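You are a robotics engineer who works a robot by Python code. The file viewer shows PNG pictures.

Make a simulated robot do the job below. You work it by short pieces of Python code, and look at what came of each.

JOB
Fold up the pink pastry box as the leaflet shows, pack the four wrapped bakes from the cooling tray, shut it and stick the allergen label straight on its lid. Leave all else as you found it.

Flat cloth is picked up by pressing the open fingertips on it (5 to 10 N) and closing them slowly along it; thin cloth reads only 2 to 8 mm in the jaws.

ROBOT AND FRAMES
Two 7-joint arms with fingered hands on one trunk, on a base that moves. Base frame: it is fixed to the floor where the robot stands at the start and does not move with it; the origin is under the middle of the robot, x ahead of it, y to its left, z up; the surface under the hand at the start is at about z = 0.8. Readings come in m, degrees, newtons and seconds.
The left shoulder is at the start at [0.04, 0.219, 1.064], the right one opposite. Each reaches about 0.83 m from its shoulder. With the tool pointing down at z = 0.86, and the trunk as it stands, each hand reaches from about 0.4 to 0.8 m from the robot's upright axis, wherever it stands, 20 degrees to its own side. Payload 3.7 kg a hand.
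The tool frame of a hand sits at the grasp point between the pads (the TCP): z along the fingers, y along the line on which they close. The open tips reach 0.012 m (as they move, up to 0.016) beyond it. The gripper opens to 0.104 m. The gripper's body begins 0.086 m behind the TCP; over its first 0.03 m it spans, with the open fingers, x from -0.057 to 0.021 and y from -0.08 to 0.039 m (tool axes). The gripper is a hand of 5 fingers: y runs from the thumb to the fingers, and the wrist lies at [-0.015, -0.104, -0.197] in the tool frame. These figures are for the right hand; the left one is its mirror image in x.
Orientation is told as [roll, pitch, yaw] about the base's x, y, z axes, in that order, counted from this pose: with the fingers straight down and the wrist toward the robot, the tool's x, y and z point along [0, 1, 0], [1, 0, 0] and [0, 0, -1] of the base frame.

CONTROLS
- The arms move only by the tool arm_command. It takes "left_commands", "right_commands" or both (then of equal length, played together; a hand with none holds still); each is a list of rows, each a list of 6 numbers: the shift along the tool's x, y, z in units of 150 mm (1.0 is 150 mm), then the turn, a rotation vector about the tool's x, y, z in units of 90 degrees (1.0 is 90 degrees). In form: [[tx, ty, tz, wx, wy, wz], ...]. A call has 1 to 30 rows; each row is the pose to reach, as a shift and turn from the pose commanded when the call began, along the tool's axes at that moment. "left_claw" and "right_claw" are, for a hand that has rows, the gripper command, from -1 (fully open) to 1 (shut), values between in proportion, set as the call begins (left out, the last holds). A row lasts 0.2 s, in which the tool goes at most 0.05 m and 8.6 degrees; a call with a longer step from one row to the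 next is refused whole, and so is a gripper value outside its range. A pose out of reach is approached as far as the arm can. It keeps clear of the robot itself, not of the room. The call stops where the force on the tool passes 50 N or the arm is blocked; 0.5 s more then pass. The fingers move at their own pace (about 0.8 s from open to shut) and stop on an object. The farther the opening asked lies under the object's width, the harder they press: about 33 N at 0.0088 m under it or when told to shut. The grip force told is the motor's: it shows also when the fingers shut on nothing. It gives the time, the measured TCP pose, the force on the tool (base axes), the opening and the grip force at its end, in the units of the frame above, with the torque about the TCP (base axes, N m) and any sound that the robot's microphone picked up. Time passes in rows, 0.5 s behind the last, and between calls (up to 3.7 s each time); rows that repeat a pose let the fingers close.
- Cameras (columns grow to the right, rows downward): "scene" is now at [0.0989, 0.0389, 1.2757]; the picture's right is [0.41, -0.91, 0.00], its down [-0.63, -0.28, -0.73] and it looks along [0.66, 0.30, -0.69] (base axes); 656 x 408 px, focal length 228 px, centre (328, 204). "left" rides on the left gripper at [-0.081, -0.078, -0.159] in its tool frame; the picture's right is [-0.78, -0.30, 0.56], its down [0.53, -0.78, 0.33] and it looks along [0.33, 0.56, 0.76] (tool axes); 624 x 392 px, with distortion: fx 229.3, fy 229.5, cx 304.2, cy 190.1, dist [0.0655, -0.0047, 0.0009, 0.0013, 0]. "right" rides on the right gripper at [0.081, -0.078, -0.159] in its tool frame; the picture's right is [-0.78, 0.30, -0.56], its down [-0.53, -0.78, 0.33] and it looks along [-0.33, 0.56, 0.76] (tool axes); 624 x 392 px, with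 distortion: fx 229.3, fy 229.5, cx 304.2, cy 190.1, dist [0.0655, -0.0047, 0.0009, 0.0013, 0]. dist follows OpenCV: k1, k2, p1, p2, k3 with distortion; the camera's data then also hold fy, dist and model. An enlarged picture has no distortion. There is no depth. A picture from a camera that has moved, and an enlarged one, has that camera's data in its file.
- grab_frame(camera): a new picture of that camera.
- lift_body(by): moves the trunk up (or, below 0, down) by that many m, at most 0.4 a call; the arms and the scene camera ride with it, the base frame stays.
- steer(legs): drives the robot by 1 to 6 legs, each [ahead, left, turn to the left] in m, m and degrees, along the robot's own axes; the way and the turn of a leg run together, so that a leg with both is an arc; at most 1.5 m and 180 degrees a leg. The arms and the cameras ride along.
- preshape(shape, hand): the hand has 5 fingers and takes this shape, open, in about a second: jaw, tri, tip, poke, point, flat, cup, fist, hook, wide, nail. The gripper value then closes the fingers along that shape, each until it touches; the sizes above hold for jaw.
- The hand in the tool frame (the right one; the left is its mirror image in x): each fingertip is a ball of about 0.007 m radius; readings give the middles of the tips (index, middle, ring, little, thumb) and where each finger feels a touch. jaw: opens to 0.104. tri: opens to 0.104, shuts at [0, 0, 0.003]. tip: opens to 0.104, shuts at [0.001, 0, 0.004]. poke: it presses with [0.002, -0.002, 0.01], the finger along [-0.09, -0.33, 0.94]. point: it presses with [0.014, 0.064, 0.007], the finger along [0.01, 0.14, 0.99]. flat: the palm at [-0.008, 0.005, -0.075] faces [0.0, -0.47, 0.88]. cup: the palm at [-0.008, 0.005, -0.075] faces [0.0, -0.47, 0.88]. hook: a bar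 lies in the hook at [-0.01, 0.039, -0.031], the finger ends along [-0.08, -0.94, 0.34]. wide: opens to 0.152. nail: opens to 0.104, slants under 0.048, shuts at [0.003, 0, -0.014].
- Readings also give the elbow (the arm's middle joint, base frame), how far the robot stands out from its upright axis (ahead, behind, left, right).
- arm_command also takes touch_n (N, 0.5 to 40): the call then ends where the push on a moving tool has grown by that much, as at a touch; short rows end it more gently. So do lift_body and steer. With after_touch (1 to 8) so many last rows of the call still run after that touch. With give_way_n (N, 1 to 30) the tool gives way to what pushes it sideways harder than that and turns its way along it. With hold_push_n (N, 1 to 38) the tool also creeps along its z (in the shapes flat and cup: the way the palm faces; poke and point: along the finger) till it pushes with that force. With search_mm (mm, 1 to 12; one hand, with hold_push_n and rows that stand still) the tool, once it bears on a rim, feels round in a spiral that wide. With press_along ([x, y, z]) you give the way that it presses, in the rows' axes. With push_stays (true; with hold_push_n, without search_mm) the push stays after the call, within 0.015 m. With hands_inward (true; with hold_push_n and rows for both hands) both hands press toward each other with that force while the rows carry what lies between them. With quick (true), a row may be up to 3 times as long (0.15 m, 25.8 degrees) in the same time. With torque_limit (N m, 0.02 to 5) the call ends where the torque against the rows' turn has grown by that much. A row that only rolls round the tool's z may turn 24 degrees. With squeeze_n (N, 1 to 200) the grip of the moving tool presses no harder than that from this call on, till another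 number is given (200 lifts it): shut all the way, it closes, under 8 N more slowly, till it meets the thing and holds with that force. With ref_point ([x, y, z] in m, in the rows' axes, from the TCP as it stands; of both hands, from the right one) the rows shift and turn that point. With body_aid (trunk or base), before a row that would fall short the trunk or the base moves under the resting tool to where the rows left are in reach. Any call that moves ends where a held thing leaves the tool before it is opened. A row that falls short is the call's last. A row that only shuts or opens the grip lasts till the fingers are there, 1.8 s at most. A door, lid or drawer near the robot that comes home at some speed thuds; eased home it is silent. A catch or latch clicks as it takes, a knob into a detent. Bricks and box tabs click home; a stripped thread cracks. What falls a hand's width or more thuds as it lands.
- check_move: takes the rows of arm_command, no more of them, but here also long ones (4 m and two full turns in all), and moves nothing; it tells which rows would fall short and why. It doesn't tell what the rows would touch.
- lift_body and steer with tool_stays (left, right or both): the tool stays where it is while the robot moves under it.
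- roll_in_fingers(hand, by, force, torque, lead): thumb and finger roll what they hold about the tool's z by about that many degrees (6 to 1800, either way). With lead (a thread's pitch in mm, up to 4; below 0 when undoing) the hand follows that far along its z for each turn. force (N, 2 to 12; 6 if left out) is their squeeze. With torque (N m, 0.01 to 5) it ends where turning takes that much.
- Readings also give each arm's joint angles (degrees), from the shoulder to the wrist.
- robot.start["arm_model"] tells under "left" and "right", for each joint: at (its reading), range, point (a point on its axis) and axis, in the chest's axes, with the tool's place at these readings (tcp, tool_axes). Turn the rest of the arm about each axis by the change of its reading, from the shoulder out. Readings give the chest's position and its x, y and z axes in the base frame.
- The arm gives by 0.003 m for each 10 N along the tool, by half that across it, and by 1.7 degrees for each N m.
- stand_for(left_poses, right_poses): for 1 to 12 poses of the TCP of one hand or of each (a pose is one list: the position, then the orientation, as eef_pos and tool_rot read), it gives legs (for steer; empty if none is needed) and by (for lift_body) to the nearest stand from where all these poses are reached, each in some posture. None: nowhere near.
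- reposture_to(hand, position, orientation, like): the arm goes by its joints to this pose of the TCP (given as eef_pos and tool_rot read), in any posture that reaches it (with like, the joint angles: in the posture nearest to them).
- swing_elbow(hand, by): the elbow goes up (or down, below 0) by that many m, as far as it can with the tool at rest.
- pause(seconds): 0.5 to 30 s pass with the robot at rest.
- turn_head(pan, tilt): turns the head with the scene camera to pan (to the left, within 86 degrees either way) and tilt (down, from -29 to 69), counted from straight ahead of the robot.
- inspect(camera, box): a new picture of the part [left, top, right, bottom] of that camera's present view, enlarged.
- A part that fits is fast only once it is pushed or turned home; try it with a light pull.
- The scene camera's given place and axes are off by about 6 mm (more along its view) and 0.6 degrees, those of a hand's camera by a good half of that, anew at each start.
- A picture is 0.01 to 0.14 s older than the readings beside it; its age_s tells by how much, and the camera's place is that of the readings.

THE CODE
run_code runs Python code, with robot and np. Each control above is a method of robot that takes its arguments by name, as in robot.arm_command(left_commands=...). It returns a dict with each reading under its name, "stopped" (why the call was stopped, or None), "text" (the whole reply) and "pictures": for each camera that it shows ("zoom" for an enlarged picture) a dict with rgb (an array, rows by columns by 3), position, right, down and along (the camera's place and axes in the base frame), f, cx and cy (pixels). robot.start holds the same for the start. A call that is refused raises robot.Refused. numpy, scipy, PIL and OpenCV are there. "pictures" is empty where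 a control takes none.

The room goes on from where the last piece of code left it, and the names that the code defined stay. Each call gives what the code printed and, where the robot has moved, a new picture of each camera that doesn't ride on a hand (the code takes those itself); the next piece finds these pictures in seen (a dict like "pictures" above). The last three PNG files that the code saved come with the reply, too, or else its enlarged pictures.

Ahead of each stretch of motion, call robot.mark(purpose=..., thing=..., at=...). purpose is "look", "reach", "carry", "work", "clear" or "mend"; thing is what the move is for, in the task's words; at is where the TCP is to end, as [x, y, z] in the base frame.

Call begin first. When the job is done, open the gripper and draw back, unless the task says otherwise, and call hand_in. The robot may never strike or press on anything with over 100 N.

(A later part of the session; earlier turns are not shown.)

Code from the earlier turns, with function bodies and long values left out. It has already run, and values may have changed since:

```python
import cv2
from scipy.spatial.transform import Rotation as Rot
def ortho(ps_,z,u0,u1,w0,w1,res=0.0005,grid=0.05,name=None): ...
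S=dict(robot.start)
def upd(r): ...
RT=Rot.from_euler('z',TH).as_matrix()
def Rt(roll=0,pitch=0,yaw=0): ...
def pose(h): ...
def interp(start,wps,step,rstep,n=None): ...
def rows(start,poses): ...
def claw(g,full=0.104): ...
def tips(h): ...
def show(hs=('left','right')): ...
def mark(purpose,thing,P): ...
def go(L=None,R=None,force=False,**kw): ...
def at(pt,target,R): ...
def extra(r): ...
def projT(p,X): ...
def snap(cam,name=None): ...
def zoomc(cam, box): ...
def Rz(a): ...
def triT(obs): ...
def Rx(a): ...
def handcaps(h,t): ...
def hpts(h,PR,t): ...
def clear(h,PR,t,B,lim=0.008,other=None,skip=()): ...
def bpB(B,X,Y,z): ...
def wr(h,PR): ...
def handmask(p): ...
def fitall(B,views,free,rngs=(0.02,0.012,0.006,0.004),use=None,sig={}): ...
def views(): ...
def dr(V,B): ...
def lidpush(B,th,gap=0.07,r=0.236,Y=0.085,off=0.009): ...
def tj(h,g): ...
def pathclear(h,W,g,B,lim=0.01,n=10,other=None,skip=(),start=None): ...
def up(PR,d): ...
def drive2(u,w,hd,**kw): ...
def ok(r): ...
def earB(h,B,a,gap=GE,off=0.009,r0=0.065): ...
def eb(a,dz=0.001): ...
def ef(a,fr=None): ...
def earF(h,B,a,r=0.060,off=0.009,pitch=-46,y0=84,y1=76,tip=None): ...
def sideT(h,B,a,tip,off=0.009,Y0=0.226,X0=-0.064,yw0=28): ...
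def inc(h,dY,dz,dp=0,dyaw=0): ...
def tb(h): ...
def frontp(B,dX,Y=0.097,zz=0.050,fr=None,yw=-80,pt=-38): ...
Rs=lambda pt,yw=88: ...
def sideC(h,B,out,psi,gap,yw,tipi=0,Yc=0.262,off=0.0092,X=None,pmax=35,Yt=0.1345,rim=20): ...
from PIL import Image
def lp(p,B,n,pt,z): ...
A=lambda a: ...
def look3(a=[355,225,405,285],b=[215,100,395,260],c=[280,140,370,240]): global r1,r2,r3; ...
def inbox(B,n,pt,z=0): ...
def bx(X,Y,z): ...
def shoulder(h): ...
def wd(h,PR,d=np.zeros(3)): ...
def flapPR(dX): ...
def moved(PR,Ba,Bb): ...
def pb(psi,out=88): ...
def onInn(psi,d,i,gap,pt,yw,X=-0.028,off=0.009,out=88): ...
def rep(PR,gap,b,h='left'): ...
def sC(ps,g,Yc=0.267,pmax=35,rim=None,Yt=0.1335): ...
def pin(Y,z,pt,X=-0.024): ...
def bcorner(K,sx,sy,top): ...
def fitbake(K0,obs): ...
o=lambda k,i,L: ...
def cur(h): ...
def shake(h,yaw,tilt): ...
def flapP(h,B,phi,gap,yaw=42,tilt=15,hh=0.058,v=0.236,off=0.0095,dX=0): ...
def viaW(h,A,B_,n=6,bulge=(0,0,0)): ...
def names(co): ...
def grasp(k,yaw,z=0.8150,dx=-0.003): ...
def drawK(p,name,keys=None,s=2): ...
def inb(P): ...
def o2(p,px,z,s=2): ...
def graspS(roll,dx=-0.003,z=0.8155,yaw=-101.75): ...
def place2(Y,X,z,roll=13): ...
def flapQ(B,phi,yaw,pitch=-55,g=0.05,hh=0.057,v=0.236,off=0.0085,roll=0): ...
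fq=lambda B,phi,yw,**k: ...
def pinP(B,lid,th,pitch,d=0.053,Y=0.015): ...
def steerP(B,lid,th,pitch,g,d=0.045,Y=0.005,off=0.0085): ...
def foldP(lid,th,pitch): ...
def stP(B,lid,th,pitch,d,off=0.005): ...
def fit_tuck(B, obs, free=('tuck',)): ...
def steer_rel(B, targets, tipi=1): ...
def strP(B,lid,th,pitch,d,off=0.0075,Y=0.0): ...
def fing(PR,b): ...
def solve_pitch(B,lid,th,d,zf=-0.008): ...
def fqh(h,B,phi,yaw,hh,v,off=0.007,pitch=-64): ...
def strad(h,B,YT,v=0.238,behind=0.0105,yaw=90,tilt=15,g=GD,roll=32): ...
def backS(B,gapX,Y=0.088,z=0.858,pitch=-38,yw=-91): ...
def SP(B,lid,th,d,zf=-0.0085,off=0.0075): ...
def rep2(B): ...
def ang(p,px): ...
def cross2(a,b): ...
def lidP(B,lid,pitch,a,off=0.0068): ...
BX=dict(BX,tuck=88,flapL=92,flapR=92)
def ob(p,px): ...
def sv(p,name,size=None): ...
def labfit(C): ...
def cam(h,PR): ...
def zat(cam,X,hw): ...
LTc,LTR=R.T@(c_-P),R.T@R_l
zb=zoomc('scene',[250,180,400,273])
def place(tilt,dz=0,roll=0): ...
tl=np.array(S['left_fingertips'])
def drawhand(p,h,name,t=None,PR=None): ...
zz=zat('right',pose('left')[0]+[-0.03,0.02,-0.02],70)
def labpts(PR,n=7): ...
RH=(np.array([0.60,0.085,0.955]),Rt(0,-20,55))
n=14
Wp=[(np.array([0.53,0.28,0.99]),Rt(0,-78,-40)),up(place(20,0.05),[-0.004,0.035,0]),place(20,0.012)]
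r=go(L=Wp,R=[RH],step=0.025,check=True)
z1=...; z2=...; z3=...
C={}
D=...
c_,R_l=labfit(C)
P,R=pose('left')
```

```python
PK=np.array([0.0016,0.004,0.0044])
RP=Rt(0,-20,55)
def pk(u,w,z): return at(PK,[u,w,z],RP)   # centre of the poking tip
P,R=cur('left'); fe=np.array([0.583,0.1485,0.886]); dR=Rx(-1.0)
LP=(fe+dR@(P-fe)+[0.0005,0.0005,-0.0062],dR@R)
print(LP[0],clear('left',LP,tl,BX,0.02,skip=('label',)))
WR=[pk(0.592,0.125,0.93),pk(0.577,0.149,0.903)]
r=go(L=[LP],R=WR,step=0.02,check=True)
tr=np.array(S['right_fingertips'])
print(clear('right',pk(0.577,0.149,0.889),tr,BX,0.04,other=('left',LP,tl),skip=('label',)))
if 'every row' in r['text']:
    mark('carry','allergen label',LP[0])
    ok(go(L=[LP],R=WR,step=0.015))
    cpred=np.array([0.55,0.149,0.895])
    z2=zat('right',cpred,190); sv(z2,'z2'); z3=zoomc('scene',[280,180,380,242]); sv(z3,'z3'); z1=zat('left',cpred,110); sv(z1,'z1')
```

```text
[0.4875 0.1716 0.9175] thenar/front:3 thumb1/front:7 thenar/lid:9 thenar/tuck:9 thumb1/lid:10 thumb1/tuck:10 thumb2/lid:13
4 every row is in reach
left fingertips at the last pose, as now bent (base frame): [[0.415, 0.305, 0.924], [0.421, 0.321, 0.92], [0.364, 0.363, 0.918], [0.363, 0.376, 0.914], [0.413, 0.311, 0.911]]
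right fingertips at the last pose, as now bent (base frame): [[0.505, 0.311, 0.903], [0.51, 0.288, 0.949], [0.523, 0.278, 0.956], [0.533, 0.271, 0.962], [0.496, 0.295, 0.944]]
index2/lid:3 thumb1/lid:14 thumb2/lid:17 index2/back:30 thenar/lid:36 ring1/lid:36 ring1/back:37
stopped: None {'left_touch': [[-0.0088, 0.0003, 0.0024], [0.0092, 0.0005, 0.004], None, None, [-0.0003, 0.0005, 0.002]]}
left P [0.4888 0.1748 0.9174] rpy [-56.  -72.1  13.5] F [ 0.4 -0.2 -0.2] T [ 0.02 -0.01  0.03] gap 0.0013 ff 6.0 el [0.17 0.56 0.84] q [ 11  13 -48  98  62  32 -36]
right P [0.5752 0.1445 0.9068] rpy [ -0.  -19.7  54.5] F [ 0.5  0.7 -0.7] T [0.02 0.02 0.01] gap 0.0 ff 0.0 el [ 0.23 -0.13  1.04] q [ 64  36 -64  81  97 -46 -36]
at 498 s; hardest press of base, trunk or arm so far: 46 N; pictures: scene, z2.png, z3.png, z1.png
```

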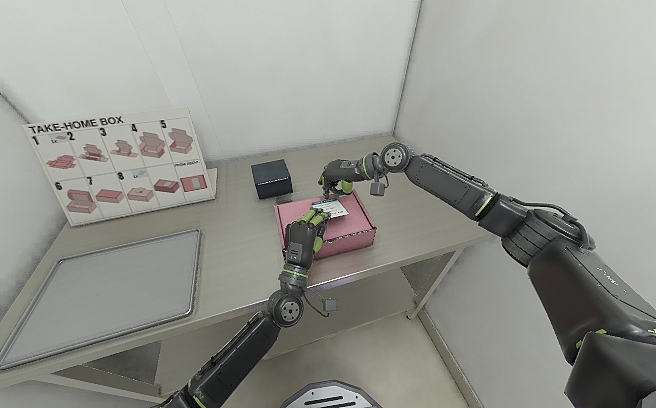

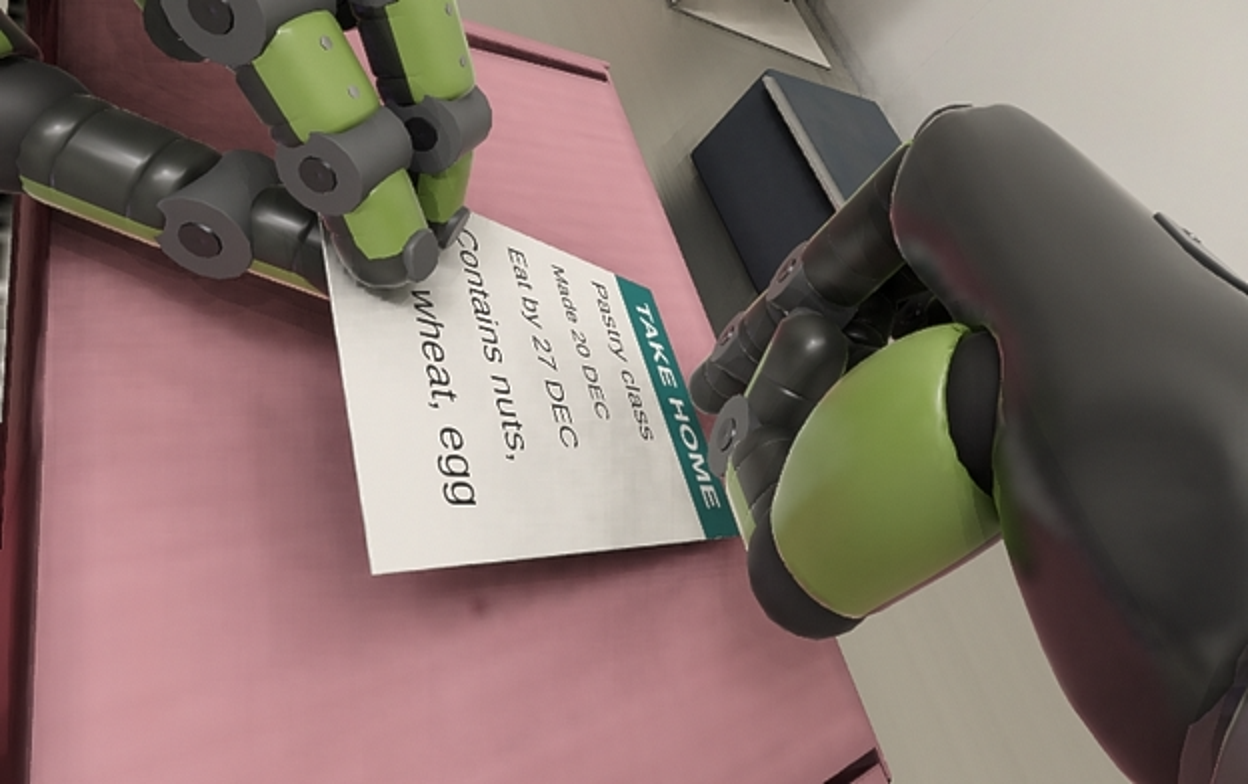

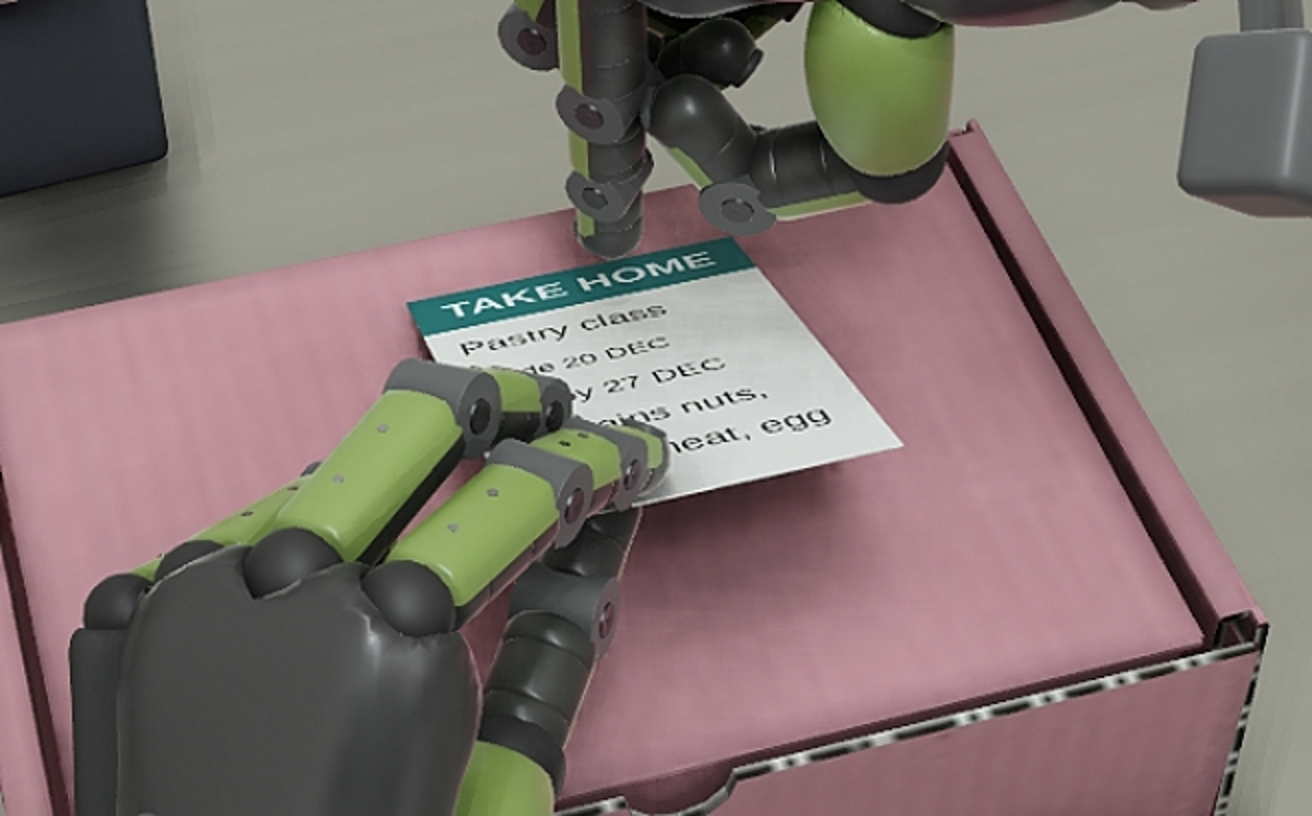

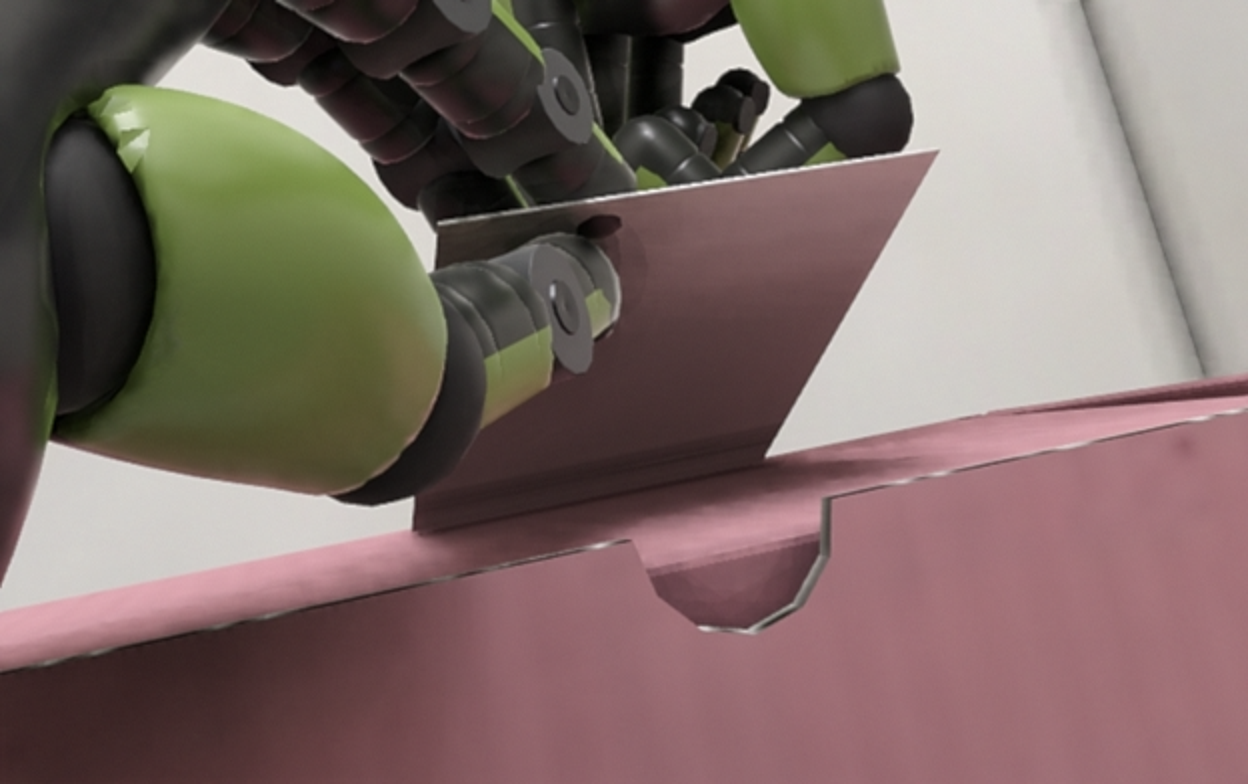

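```python
C={}
D={'NR':[(z2,(371,574)),(z3,(903,446)),(z1,(939,150))],'FR':[(z3,(731,237)),(z1,(764,460))],'FL':[(z2,(650,290)),(z3,(407,301)),(z1,(413,531))]}
for k,v in D.items():
    C[k],e=triT([ob(*a) for a in v]); print(k,C[k],e)
c_,R_l=labfit(C); P,R=pose('left')
print(c_, Rot.from_matrix(R_l).as_euler('ZYX',degrees=True))
print(o2(z3,(731,237),0.8805),o2(z3,(407,301),0.8805))
print('spot',triT([ob(z2,(477,605))]+[ob(zb,(817,311))]))
print(tips('right')[0])
ortho([z3],0.8805,0.44,0.64,0.04,0.30,0.00025,0.05,'o1.png');
```

```text
NR [0.4796 0.1151 0.9205] [0.0006 0.0003 0.0004]
FR [0.5862 0.1133 0.8796] [0.0006 0.0006]
FL [0.5873 0.19   0.8806] [0.0015 0.0003 0.0013]
[0.5338 0.1524 0.9004] [-0.8876 21.022   0.6913]
[0.5855 0.1142 0.8805] [0.5871 0.19   0.8805]
spot (array([0.5144, 0.1156, 0.8788]), array([0.0004, 0.0004]))
[0.5731 0.1465 0.9044]
at 498 s; hardest press of base, trunk or arm so far: 46 N; pictures: o1.png
```

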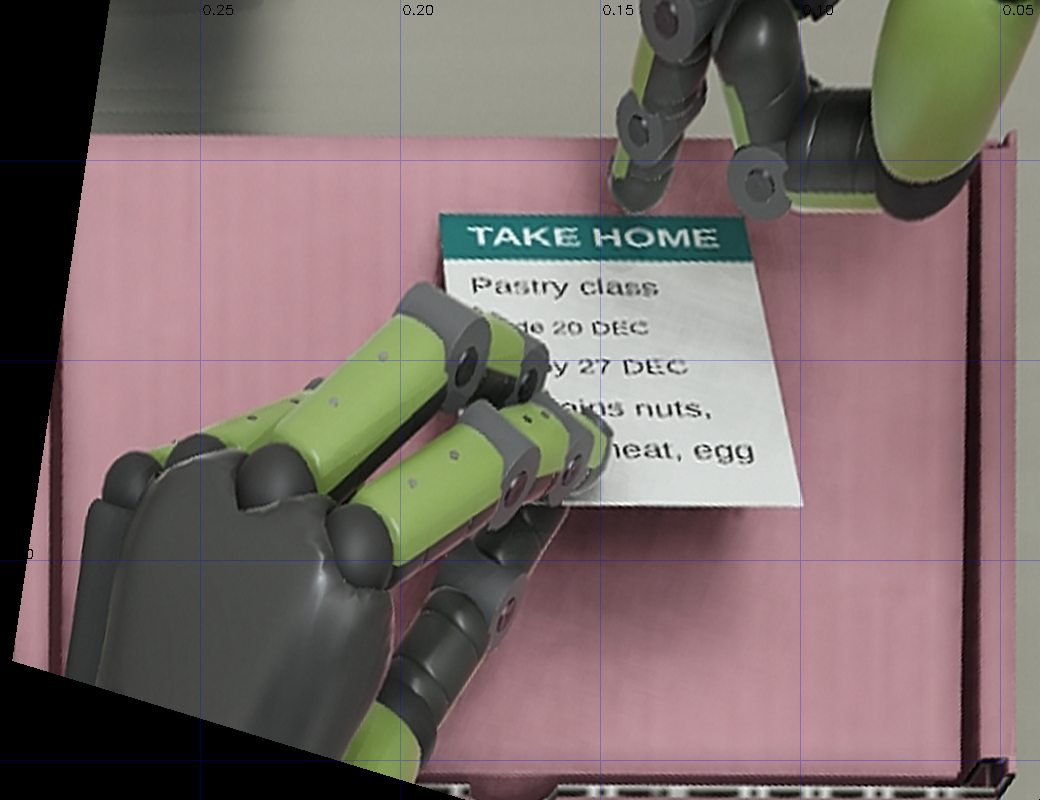

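```python
PK=np.array(S['right_fingertips'][0]); print(PK)
W1=pk(0.5795,0.152,0.8945)
mark('work','allergen label',pk(0.5795,0.152,0.890)[0])
ok(go(R=[W1],step=0.007)); print(tips('right')[0])
r=upd(robot.arm_command(right_commands=[[0]*6]*8,hold_push_n=2.5,push_stays=True)); extra(r); show(); print(tips('right')[0]); print(r['text'][:600])
z2=zat('right',cpred,190); sv(z2,'z2'); z3=zoomc('scene',[280,180,380,242]); sv(z3,'z3'); z1=zat('left',cpred,110); sv(z1,'z1')
```

```text
[ 0.0029 -0.0005  0.0024]
stopped: None {'left_touch': [[-0.0074, 0.0002, 0.0017], [0.0084, 0.0009, 0.0027], None, None, [-0.0006, 0.0001, 0.0017]]}
right P [0.5816 0.1476 0.8973] rpy [ -0.2 -20.   55.3] F [-0.2 -0.   0.1] T [-0.01 -0.02 -0.02] gap 0.0 ff 0.2 el [ 0.23 -0.12  1.03] q [ 63  34 -64  78  98 -46 -39]
[0.5794 0.1496 0.8949]
stopped: None {'left_mean force': [0.11, -0.07, -0.08], 'left_touch': [[-0.0082, -0.0003, 0.0029], [0.0095, 0.001, 0.0031], None, None, [-0.0005, 0.0005, 0.0021]], 'right_mean force': [-0.03, 0.11, 0.67], 'right_still pressing with': 2.5, 'right_touch': [[0.0031, -0.0023, 0.008], None, None, None, None]}
left P [0.4889 0.176  0.9166] rpy [-57.3 -71.9  14.7] F [ 0.1  0.1 -0.2] T [ 0.03 -0.01  0.02] gap 0.0013 ff 5.9 el [0.17 0.56 0.84] q [ 11  13 -48  98  62  32 -36]
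right P [0.5837 0.1495 0.8917] rpy [ -0.2 -20.   55.3] F [0.1 0.8 2.6] T [0.01 0.03 0.  ] gap 0.0 ff 0.1 el [ 0.23 -0.12  1.03] q [ 62  33 -64  77  98 -45 -40]
[0.5834 0.1506 0.8888]
clock: 501.1
left_eef_pos: [0.4139, 0.3142, 0.9166]
left_tool_rot: [-57.3, -71.9, 32.1]
left_contact_force: [0.1, 0.1, -0.2]
left_mean force: [0.11, -0.07, -0.08]
left_wrist_torque: [0.03, 0.0, 0.02]
left_finger_gap: 0.0013
left_finger_force: 5.9
left_shape: tri
left_fingertips: [[-0.0077, 0.0059, 0.0048], [0.0088, 0.0064, 0.0031], [0.0243, -0.0038, -0.0663], [0.0367, -0.006, -0.0706], [-0.0002, -0.0057, 0.0012]]
left_touch: [[-0.0082, -0.0003, 0.0029], [0.0095, 0.001, 0.0031], -, -, [-0.0005, 0.0005, 0.0021]]
left_joint angles: [10.8, 13.3, -48.3, 97.7, 62.5, 31.8, -35.5]
left_elbow: [-0.0097
at 501 s; hardest press of base, trunk or arm so far: 46 N; pictures: scene, z2.png, z3.png, z1.png
```

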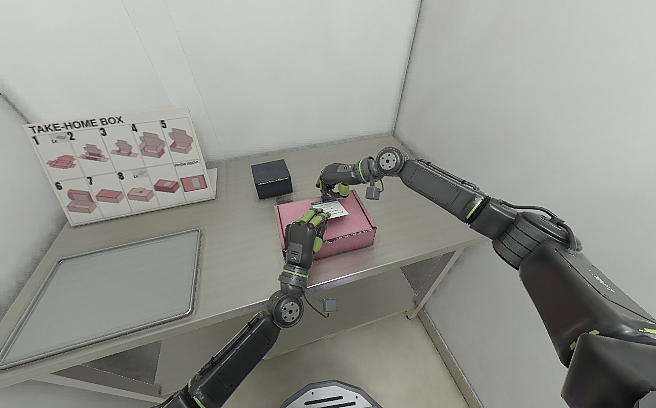

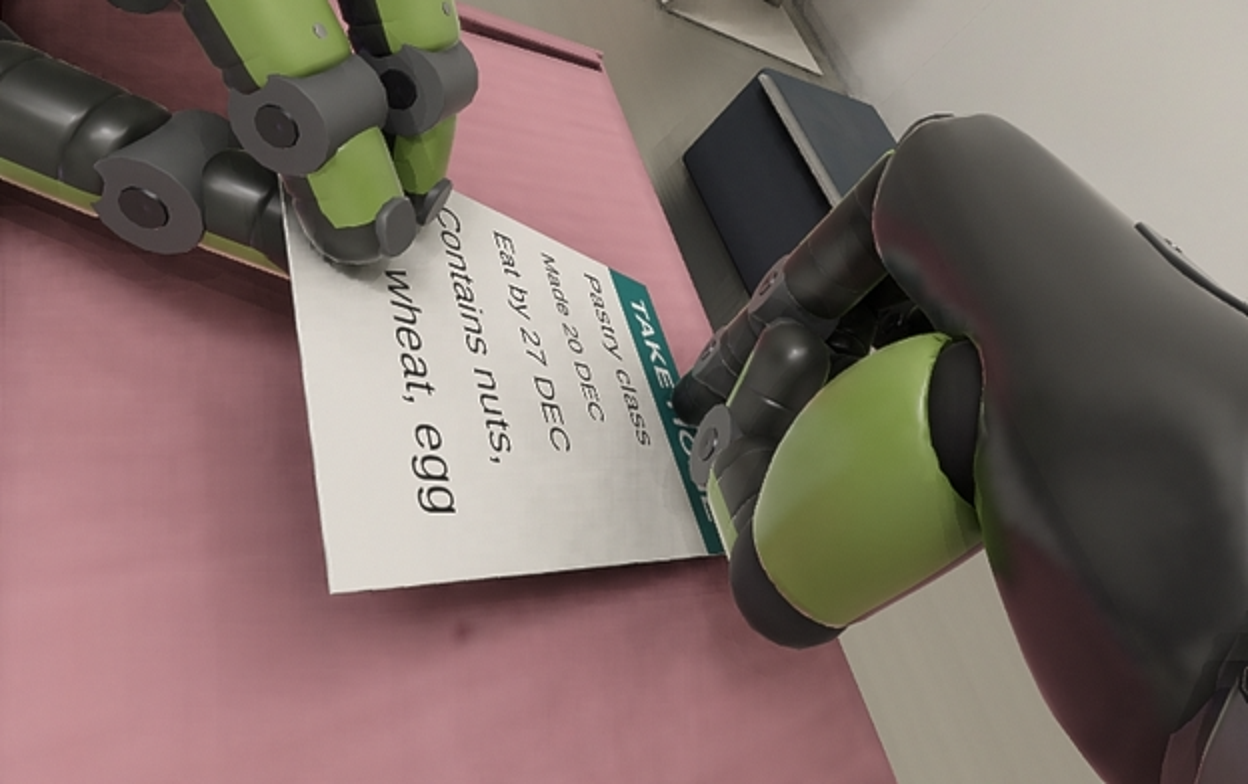

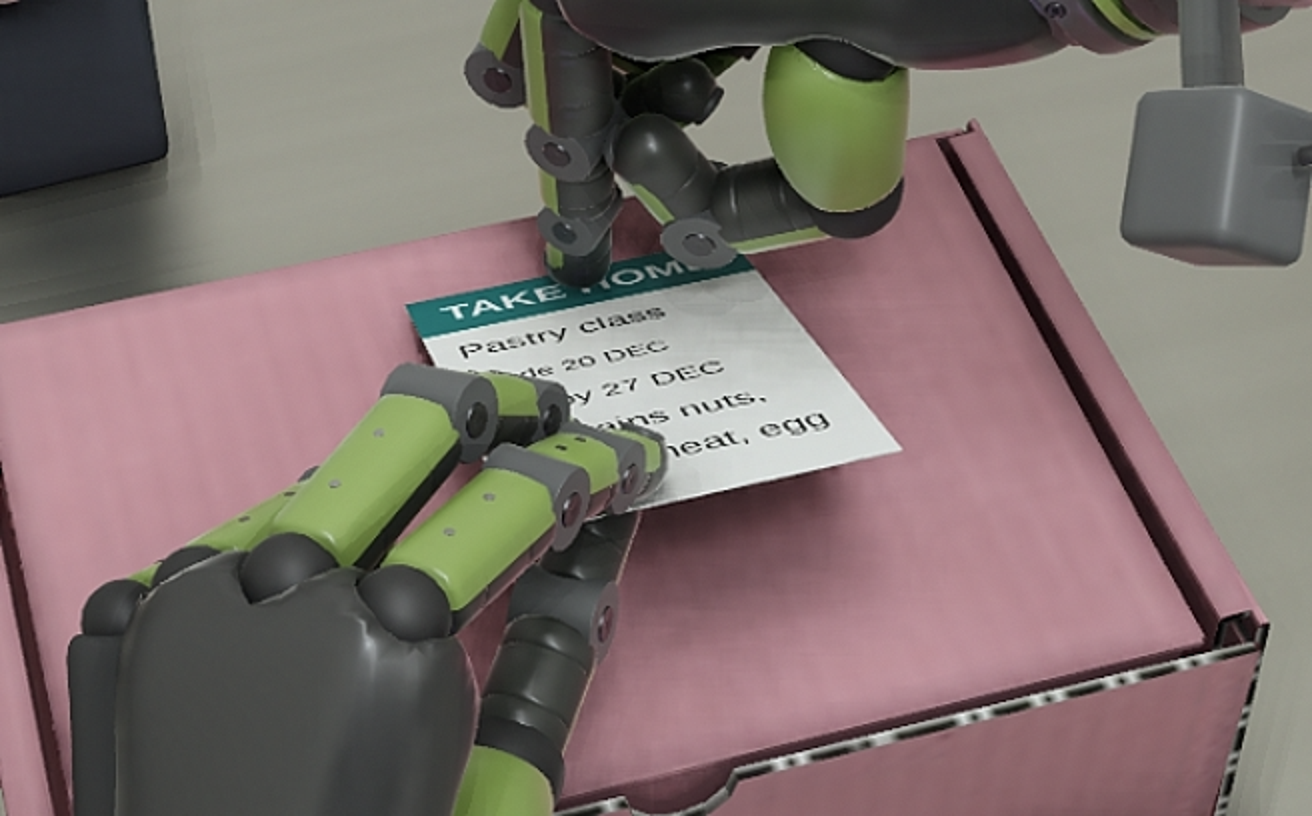

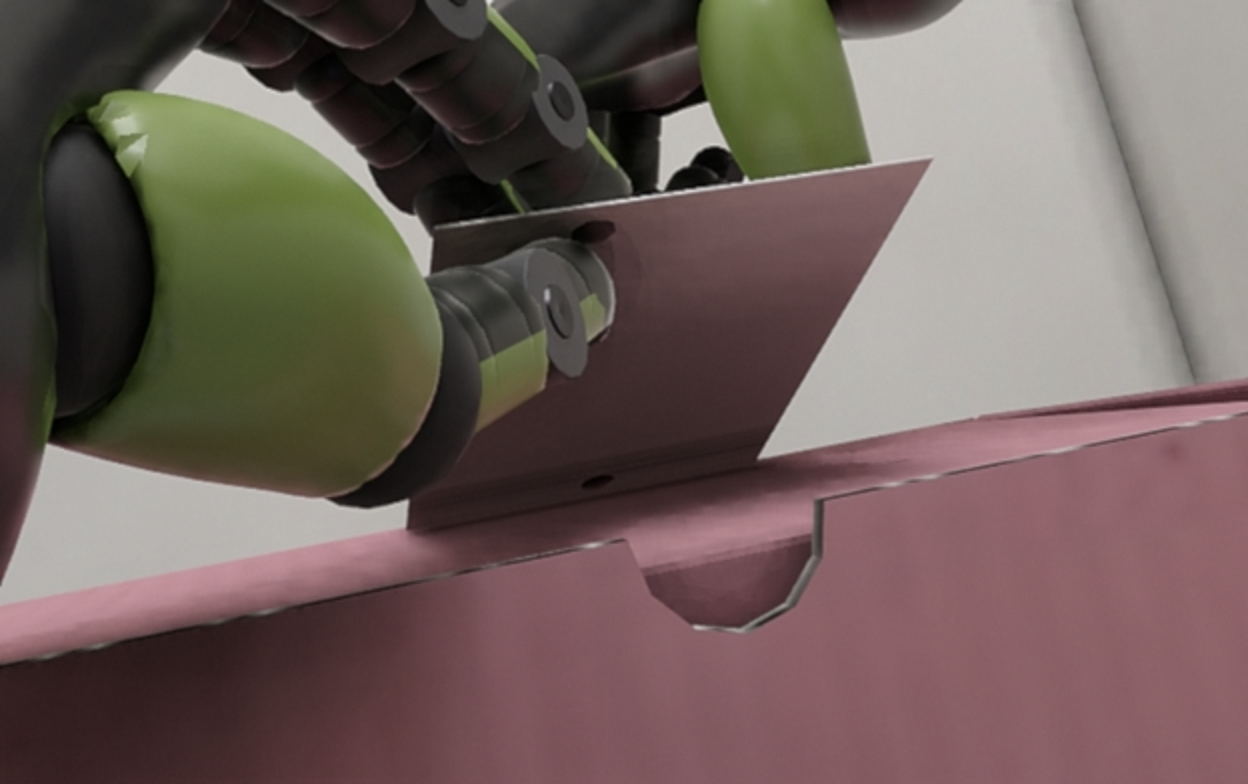

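```python
L0=cur('left'); t2=tl.copy(); t2[:2,1]+=0.005; t2[4,1]-=0.006
for d in [(0,0),(-0.006,0),(-0.012,-0.002),(-0.018,-0.004),(-0.024,-0.006),(-0.03,-0.007),(-0.04,-0.007),(-0.06,0)]:
    PR=up(L0,[d[0],0,d[1]]); print(d,np.round(PR[0]+PR[1]@t2[4],4),clear('left',PR,t2,BX,0.015,skip=('label',)),wr('left',PR),cam('left',PR))
```

```text
(0, 0) [0.4861 0.1742 0.9053] thenar/front:-1 thumb1/front:3 thumb1/lid:3 thumb1/tuck:5 thenar/lid:6 thumb2/lid:6 thenar/tuck:6 [0.327 0.313 0.847] [0.301 0.22  0.89 ]
(-0.006, 0) [0.4801 0.1742 0.9053] thenar/front:2 thumb1/front:3 thumb1/lid:3 thumb1/tuck:4 thumb2/lid:6 thumb2/tuck:7 thenar/lid:10 [0.321 0.313 0.847] [0.295 0.22  0.89 ]
(-0.012, -0.002) [0.4741 0.1742 0.9033] thumb1/front:0 thumb1/lid:1 thumb1/tuck:1 thenar/front:4 thumb2/lid:4 thumb2/tuck:4 thumb2/front:5 [0.315 0.313 0.845] [0.289 0.22  0.888]
(-0.018, -0.004) [0.4681 0.1742 0.9013] thumb1/front:-2 thumb2/front:0 thumb1/lid:1 thumb1/tuck:1 thumb2/lid:3 thumb2/tuck:3 thenar/front:8 [0.309 0.313 0.843] [0.283 0.22  0.886]
(-0.024, -0.006) [0.4621 0.1742 0.8993] thumb1/front:-5 thumb2/front:-2 thumb1/lid:3 thumb1/tuck:3 thumb2/lid:5 thumb2/tuck:5 thenar/front:13 [0.303 0.313 0.841] [0.277 0.22  0.884]
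(-0.03, -0.007) [0.4561 0.1742 0.8983] thumb1/front:-2 thumb2/front:0 thumb2/lid:8 thumb1/lid:8 thumb2/tuck:8 thumb1/tuck:8 [0.297 0.313 0.84 ] [0.271 0.22  0.883]
(-0.04, -0.007) [0.4461 0.1742 0.8983] thumb2/front:6 thumb1/front:8 thumb2/lid:14 thumb2/tuck:14 [0.287 0.313 0.84 ] [0.261 0.22  0.883]
(-0.06, 0) [0.4261 0.1742 0.9053]  [0.267 0.313 0.847] [0.241 0.22  0.89 ]
at 501 s; hardest press of base, trunk or arm so far: 46 N; pictures: none, as the robot has not moved
```

```python
Ps=[up(L0,[du,0,dz]) for du,dz in [(0,0),(0,0),(-0.003,0),(-0.007,0),(-0.012,0),(-0.017,0.0005),(-0.023,0.001),(-0.031,0.002),(-0.042,0.005),(-0.052,0.012)]]
rw=rows(L0,Ps)
r=robot.check_move(left_commands=rw); print(r['text'][:200])
if 'every row' in r['text']:
    mark('clear','allergen label',Ps[-1][0])
    r=upd(robot.arm_command(left_commands=rw,left_claw=claw(0.008))); extra(r); show(); print(tips('right')[0])
    cpred=np.array([0.53,0.149,0.88])
    z2=zat('right',cpred,210); sv(z2,'z2'); z3=zoomc('scene',[270,180,390,255]); sv(z3,'z3'); z1=zat('left',cpred,110); sv(z1,'z1')
```

```text
every row is in reach
left fingertips at the last pose, as now bent (base frame): [[0.366, 0.29, 0.936], [0.371, 0.305, 0.932], [0.314, 0.348, 0.93], [0.314, 0.36, 0.926], [0.364, 0.296, 0.923]]
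stopped: None {'right_still pressing with': 2.5, 'right_touch': [[0.004, 0.0031, 0.0115], None, None, None, None]}
left P [0.436  0.1743 0.9269] rpy [-57.3 -71.6  14.7] F [-0.1  0.6 -0.1] T [ 0.    0.01 -0.04] gap 0.0073 ff 0.0 el [0.12 0.56 0.83] q [  2  12 -48 107  62  30 -43]
right P [0.5813 0.1482 0.8906] rpy [ -0.2 -20.   55.3] F [-0.9  0.5  1.1] T [ 0.03  0.01 -0.02] gap 0.0 ff 0.0 el [ 0.23 -0.11  1.03] q [ 62  33 -64  77  98 -45 -40]
[0.5804 0.1514 0.8876]
at 504 s; hardest press of base, trunk or arm so far: 46 N; pictures: scene, z2.png, z3.png, z1.png
```

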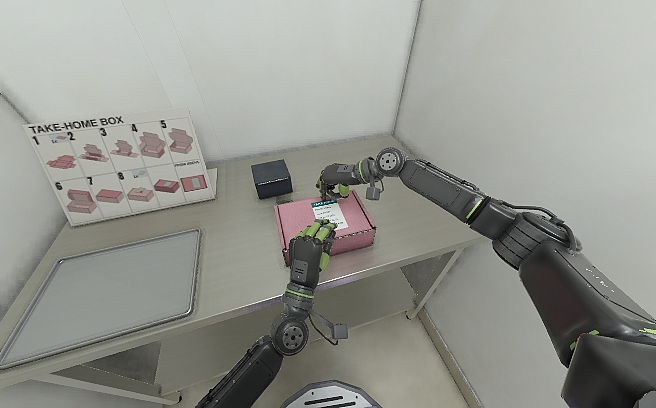

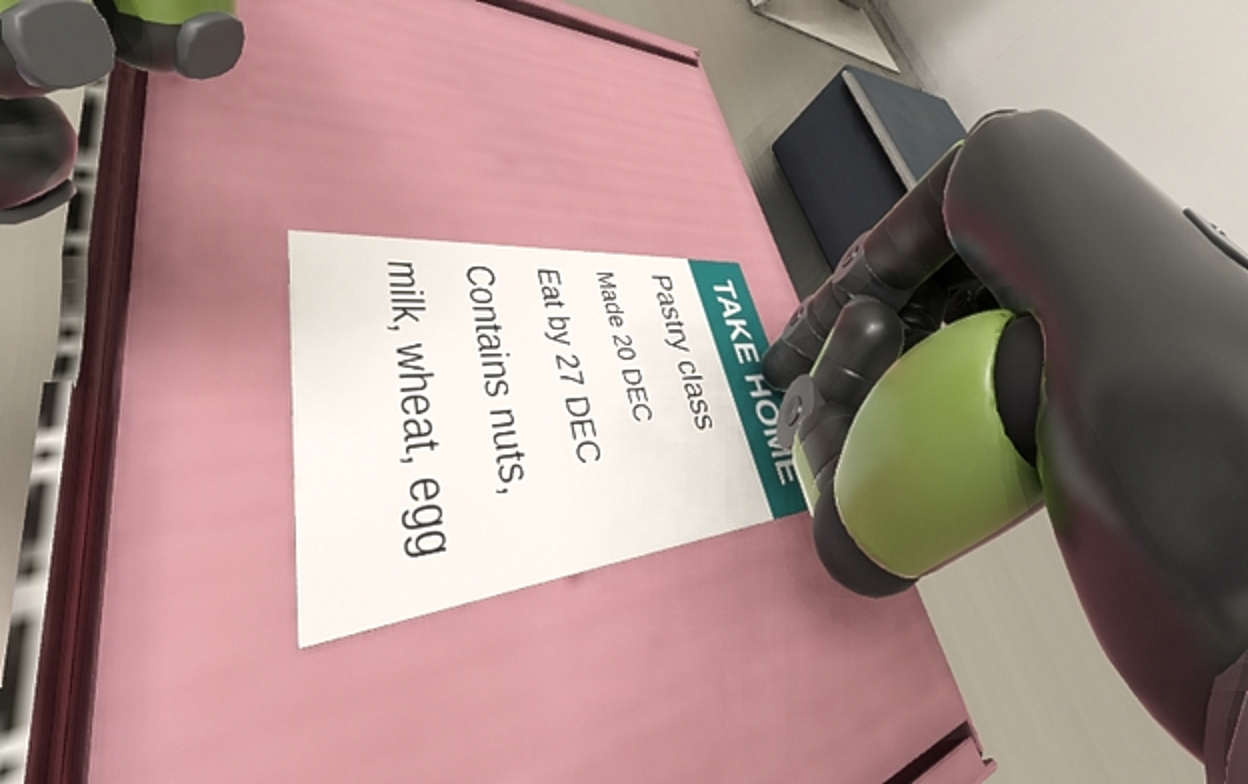

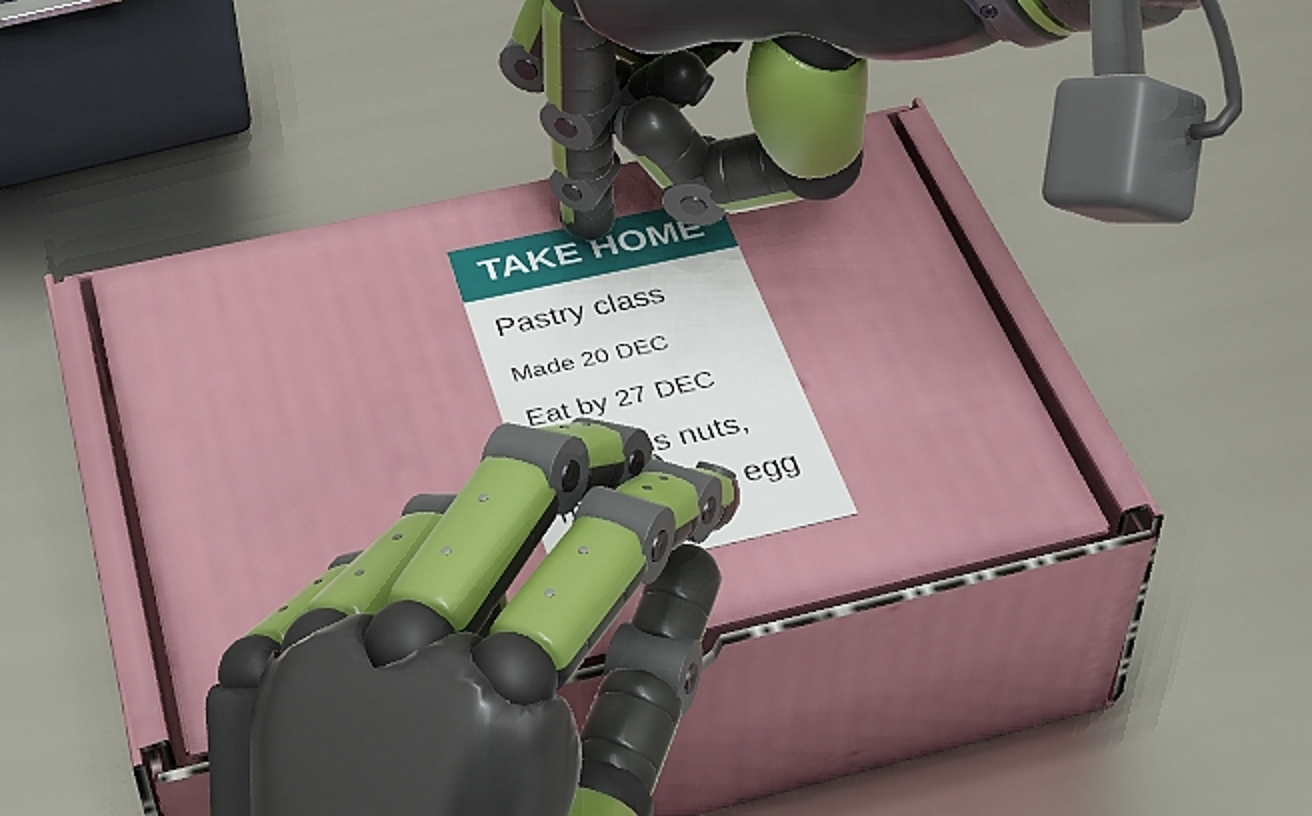

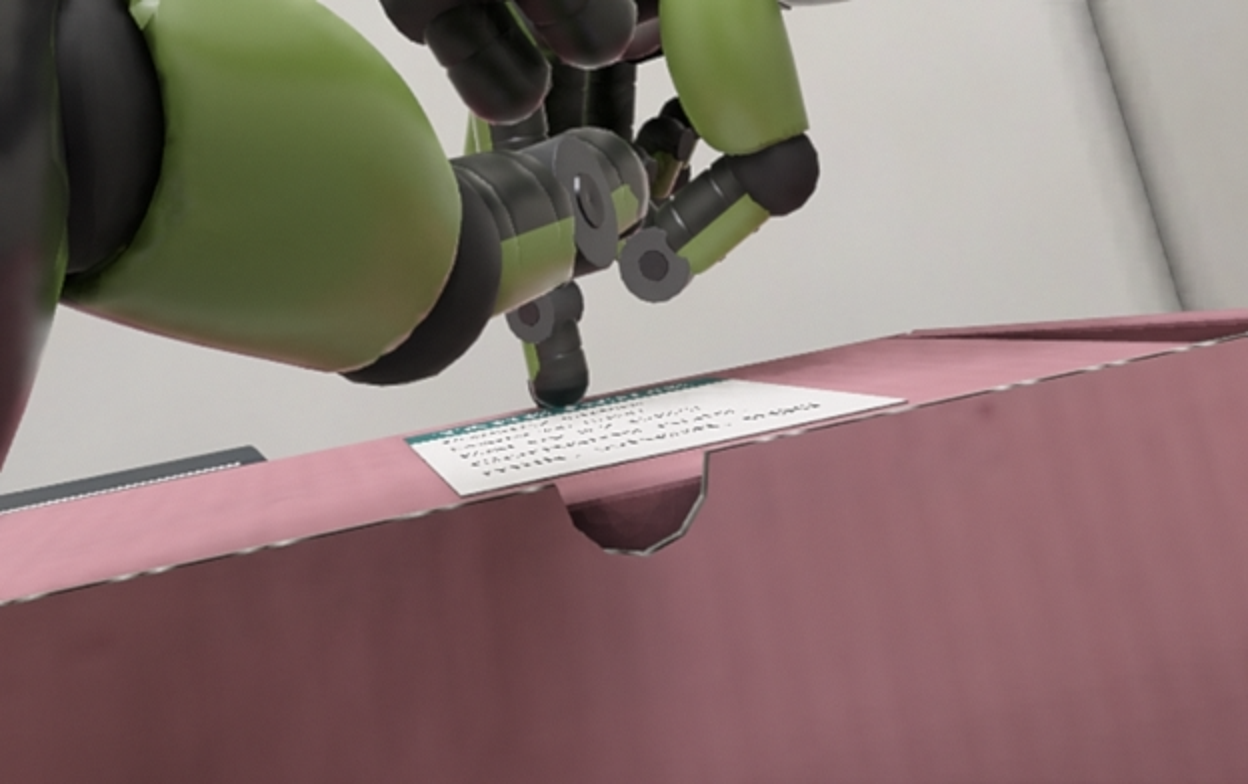

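```python
a=ortho([z3],0.8795,0.44,0.62,0.04,0.30,0.00025,0,'o1.png'); b=ortho([z2],0.8795,0.44,0.62,0.04,0.30,0.00025,0,'o2.png')
for k,v in {'NR':[(z2,(299,648)),(z3,(857,514))],'FL':[(z2,(739,263)),(z3,(447,253))]}.items(): print(k,triT([ob(*q) for q in v]))
print('NL',triT([ob(z2,(288,230)),ob(z1,(462,496))]))
print('lid front right', triT([ob(z3,(1106,529)),ob(zb,(1062,427))]), o2(z3,(1106,529),0.877), o2(z3,(188,752),0.877))
```

```text
NR (array([0.4722, 0.1157, 0.876 ]), array([0.0002, 0.0002]))
FL (array([0.5866, 0.1909, 0.8805]), array([0.0007, 0.0007]))
NL (array([0.4726, 0.1922, 0.8764]), array([0.0004, 0.0004]))
lid front right (array([0.5328, 0.0043, 0.7573]), array([0.0001, 0.0001])) [0.449  0.0596 0.877 ] [0.4508 0.2846 0.877 ]
at 504 s; hardest press of base, trunk or arm so far: 46 N; pictures: o1.png, o2.png
```

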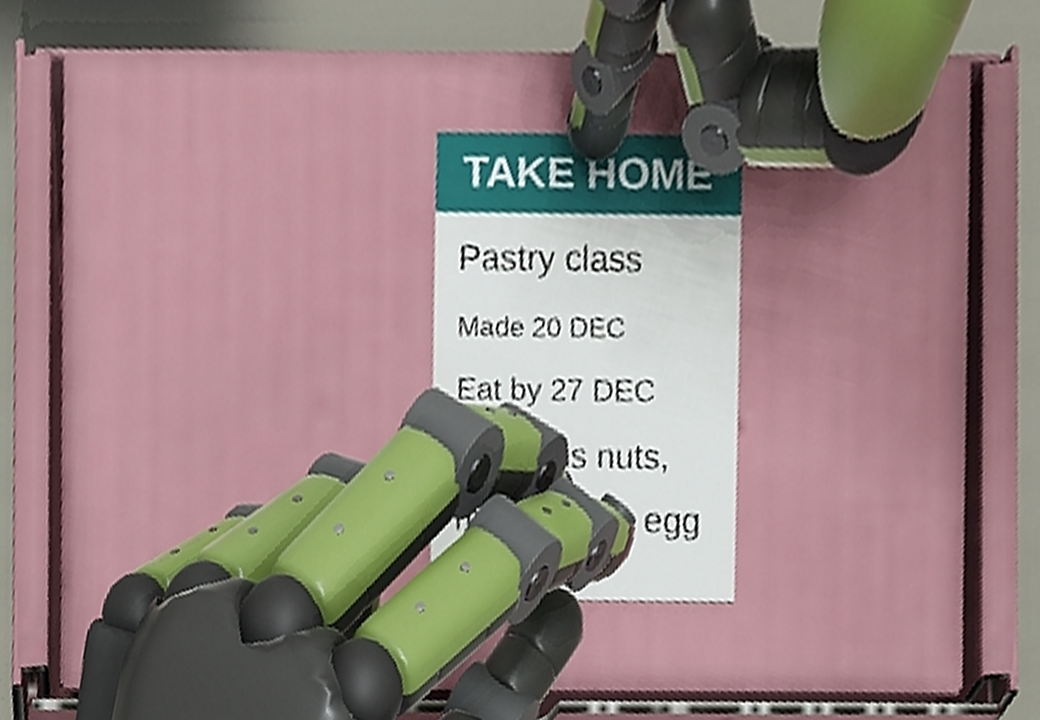

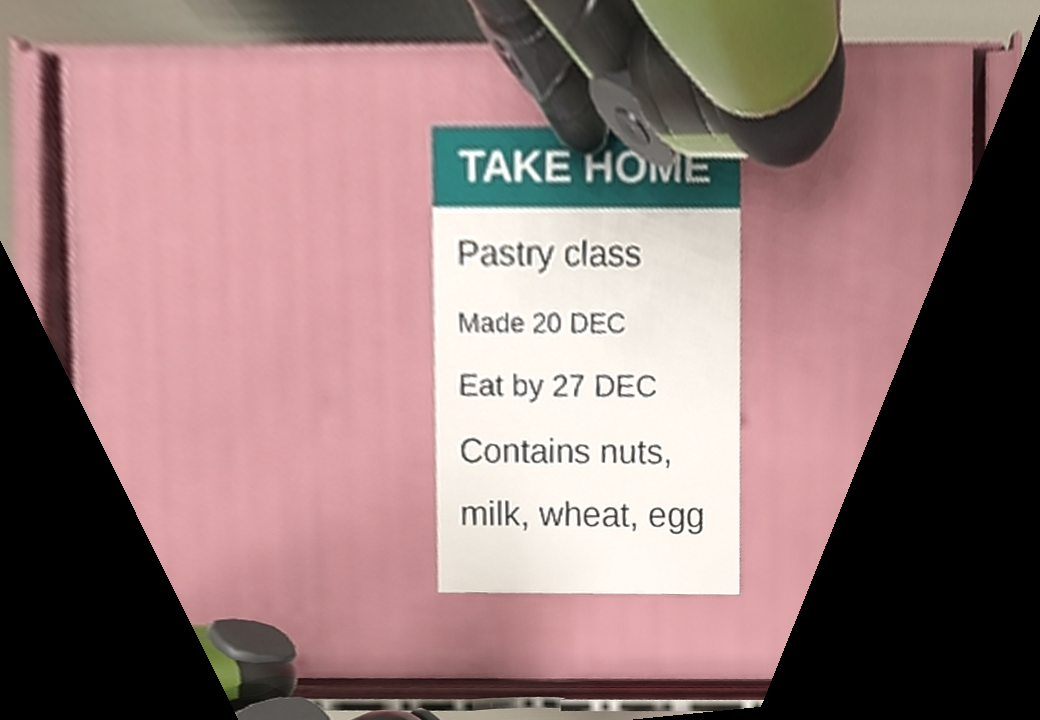

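```python
def lz(u): return 0.8762+(u-0.4724)*(0.8805-0.8762)/(0.5866-0.4724)
PK=np.array(S['right_fingertips'][0]); print(PK)
Pt=tips('right')[0]
WR=[pk(Pt[0]-0.003,Pt[1],0.897),pk(0.555,0.152,0.902),pk(0.532,0.153,0.897),pk(0.530,0.153,lz(0.53)+0.0095)]
WL=[(np.array([0.425,0.23,0.96]),Rz(5)@cur('left')[1]),(np.array([0.44,0.33,0.975]),Rt(0,-70,-30)),(np.array([0.47,0.42,0.96]),Rt(0,-65,-20))]
for w_ in WL: print(wr('left',w_),wd('left',w_))
r=go(L=WL,R=WR,check=True,step=0.03)
pathclear('left',WL,0.104,BX,lim=0.02,n=10,other=('right',cur('right'),tj('right',0)),skip=('label',))
```

```text
[0.0026 0.0009 0.0035]
[0.252 0.353 0.891] 0.343
[0.256 0.453 0.945] 0.27
[0.266 0.51  0.949] 0.268
9 every row is in reach
left fingertips at the last pose, as now bent (base frame): [[0.33, 0.533, 0.971], [0.331, 0.55, 0.971], [0.269, 0.569, 0.981], [0.263, 0.581, 0.983], [0.32, 0.542, 0.952]]
right fingertips at the last pose, as now bent (base frame): [[0.462, 0.306, 0.887], [0.466, 0.282, 0.932], [0.479, 0.271, 0.938], [0.49, 0.265, 0.944], [0.452, 0.289, 0.927]]
at 504 s; hardest press of base, trunk or arm so far: 46 N; pictures: scene
```

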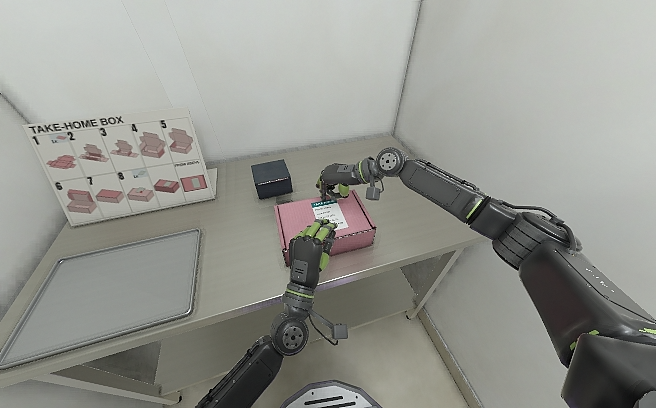

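```python
mark('work','allergen label',WR[-1][0])
ok(go(L=WL,R=WR,lg=0.104,step=0.03)); print(tips('right')[0])
r=upd(robot.arm_command(right_commands=[[0]*6]*7,hold_push_n=6)); extra(r); show(['right']); print(tips('right')[0])
z2=zat('right',cpred,260); sv(z2,'z2'); z3=zoomc('scene',[250,180,400,273]); sv(z3,'z3'); snap('left','l');
```

```text
stopped: None {'right_touch': [[0.0022, -0.0027, 0.0081], None, None, None, None]}
left P [0.4685 0.4191 0.9637] rpy [  0.6 -65.5 -20.7] F [ 0.4 -0.2 -0.5] T [ 0.03 -0.02 -0.03] gap 0.0979 ff 0.0 el [0.05 0.71 0.89] q [-19  37 -14 137 120  25 -97]
right P [0.5323 0.1518 0.8876] rpy [  0.  -20.1  55. ] F [ 0.5  0.2 -0.7] T [ 0.05 -0.06  0.01] gap 0.0 ff 0.1 el [ 0.2  -0.14  1.02] q [ 59  41 -64  92  93 -42 -31]
[0.5304 0.1529 0.8842]
stopped: None {'left_mean force': [-0.04, 0.09, 0.06], 'right_mean force': [-0.89, -1.24, 4.93], 'right_touch': [[0.0052, 0.0038, 0.011], None, None, None, None]}
right P [0.5322 0.1517 0.8874] rpy [ -0.1 -20.3  55. ] F [-2.1 -1.9  5.5] T [ 0.04 -0.    0.03] gap 0.0 ff 0.1 el [ 0.2  -0.14  1.02] q [ 59  41 -64  91  93 -42 -31]
[0.5313 0.1542 0.8857]
at 510 s; hardest press of base, trunk or arm so far: 46 N; pictures: scene, z2.png, z3.png, l.png
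```

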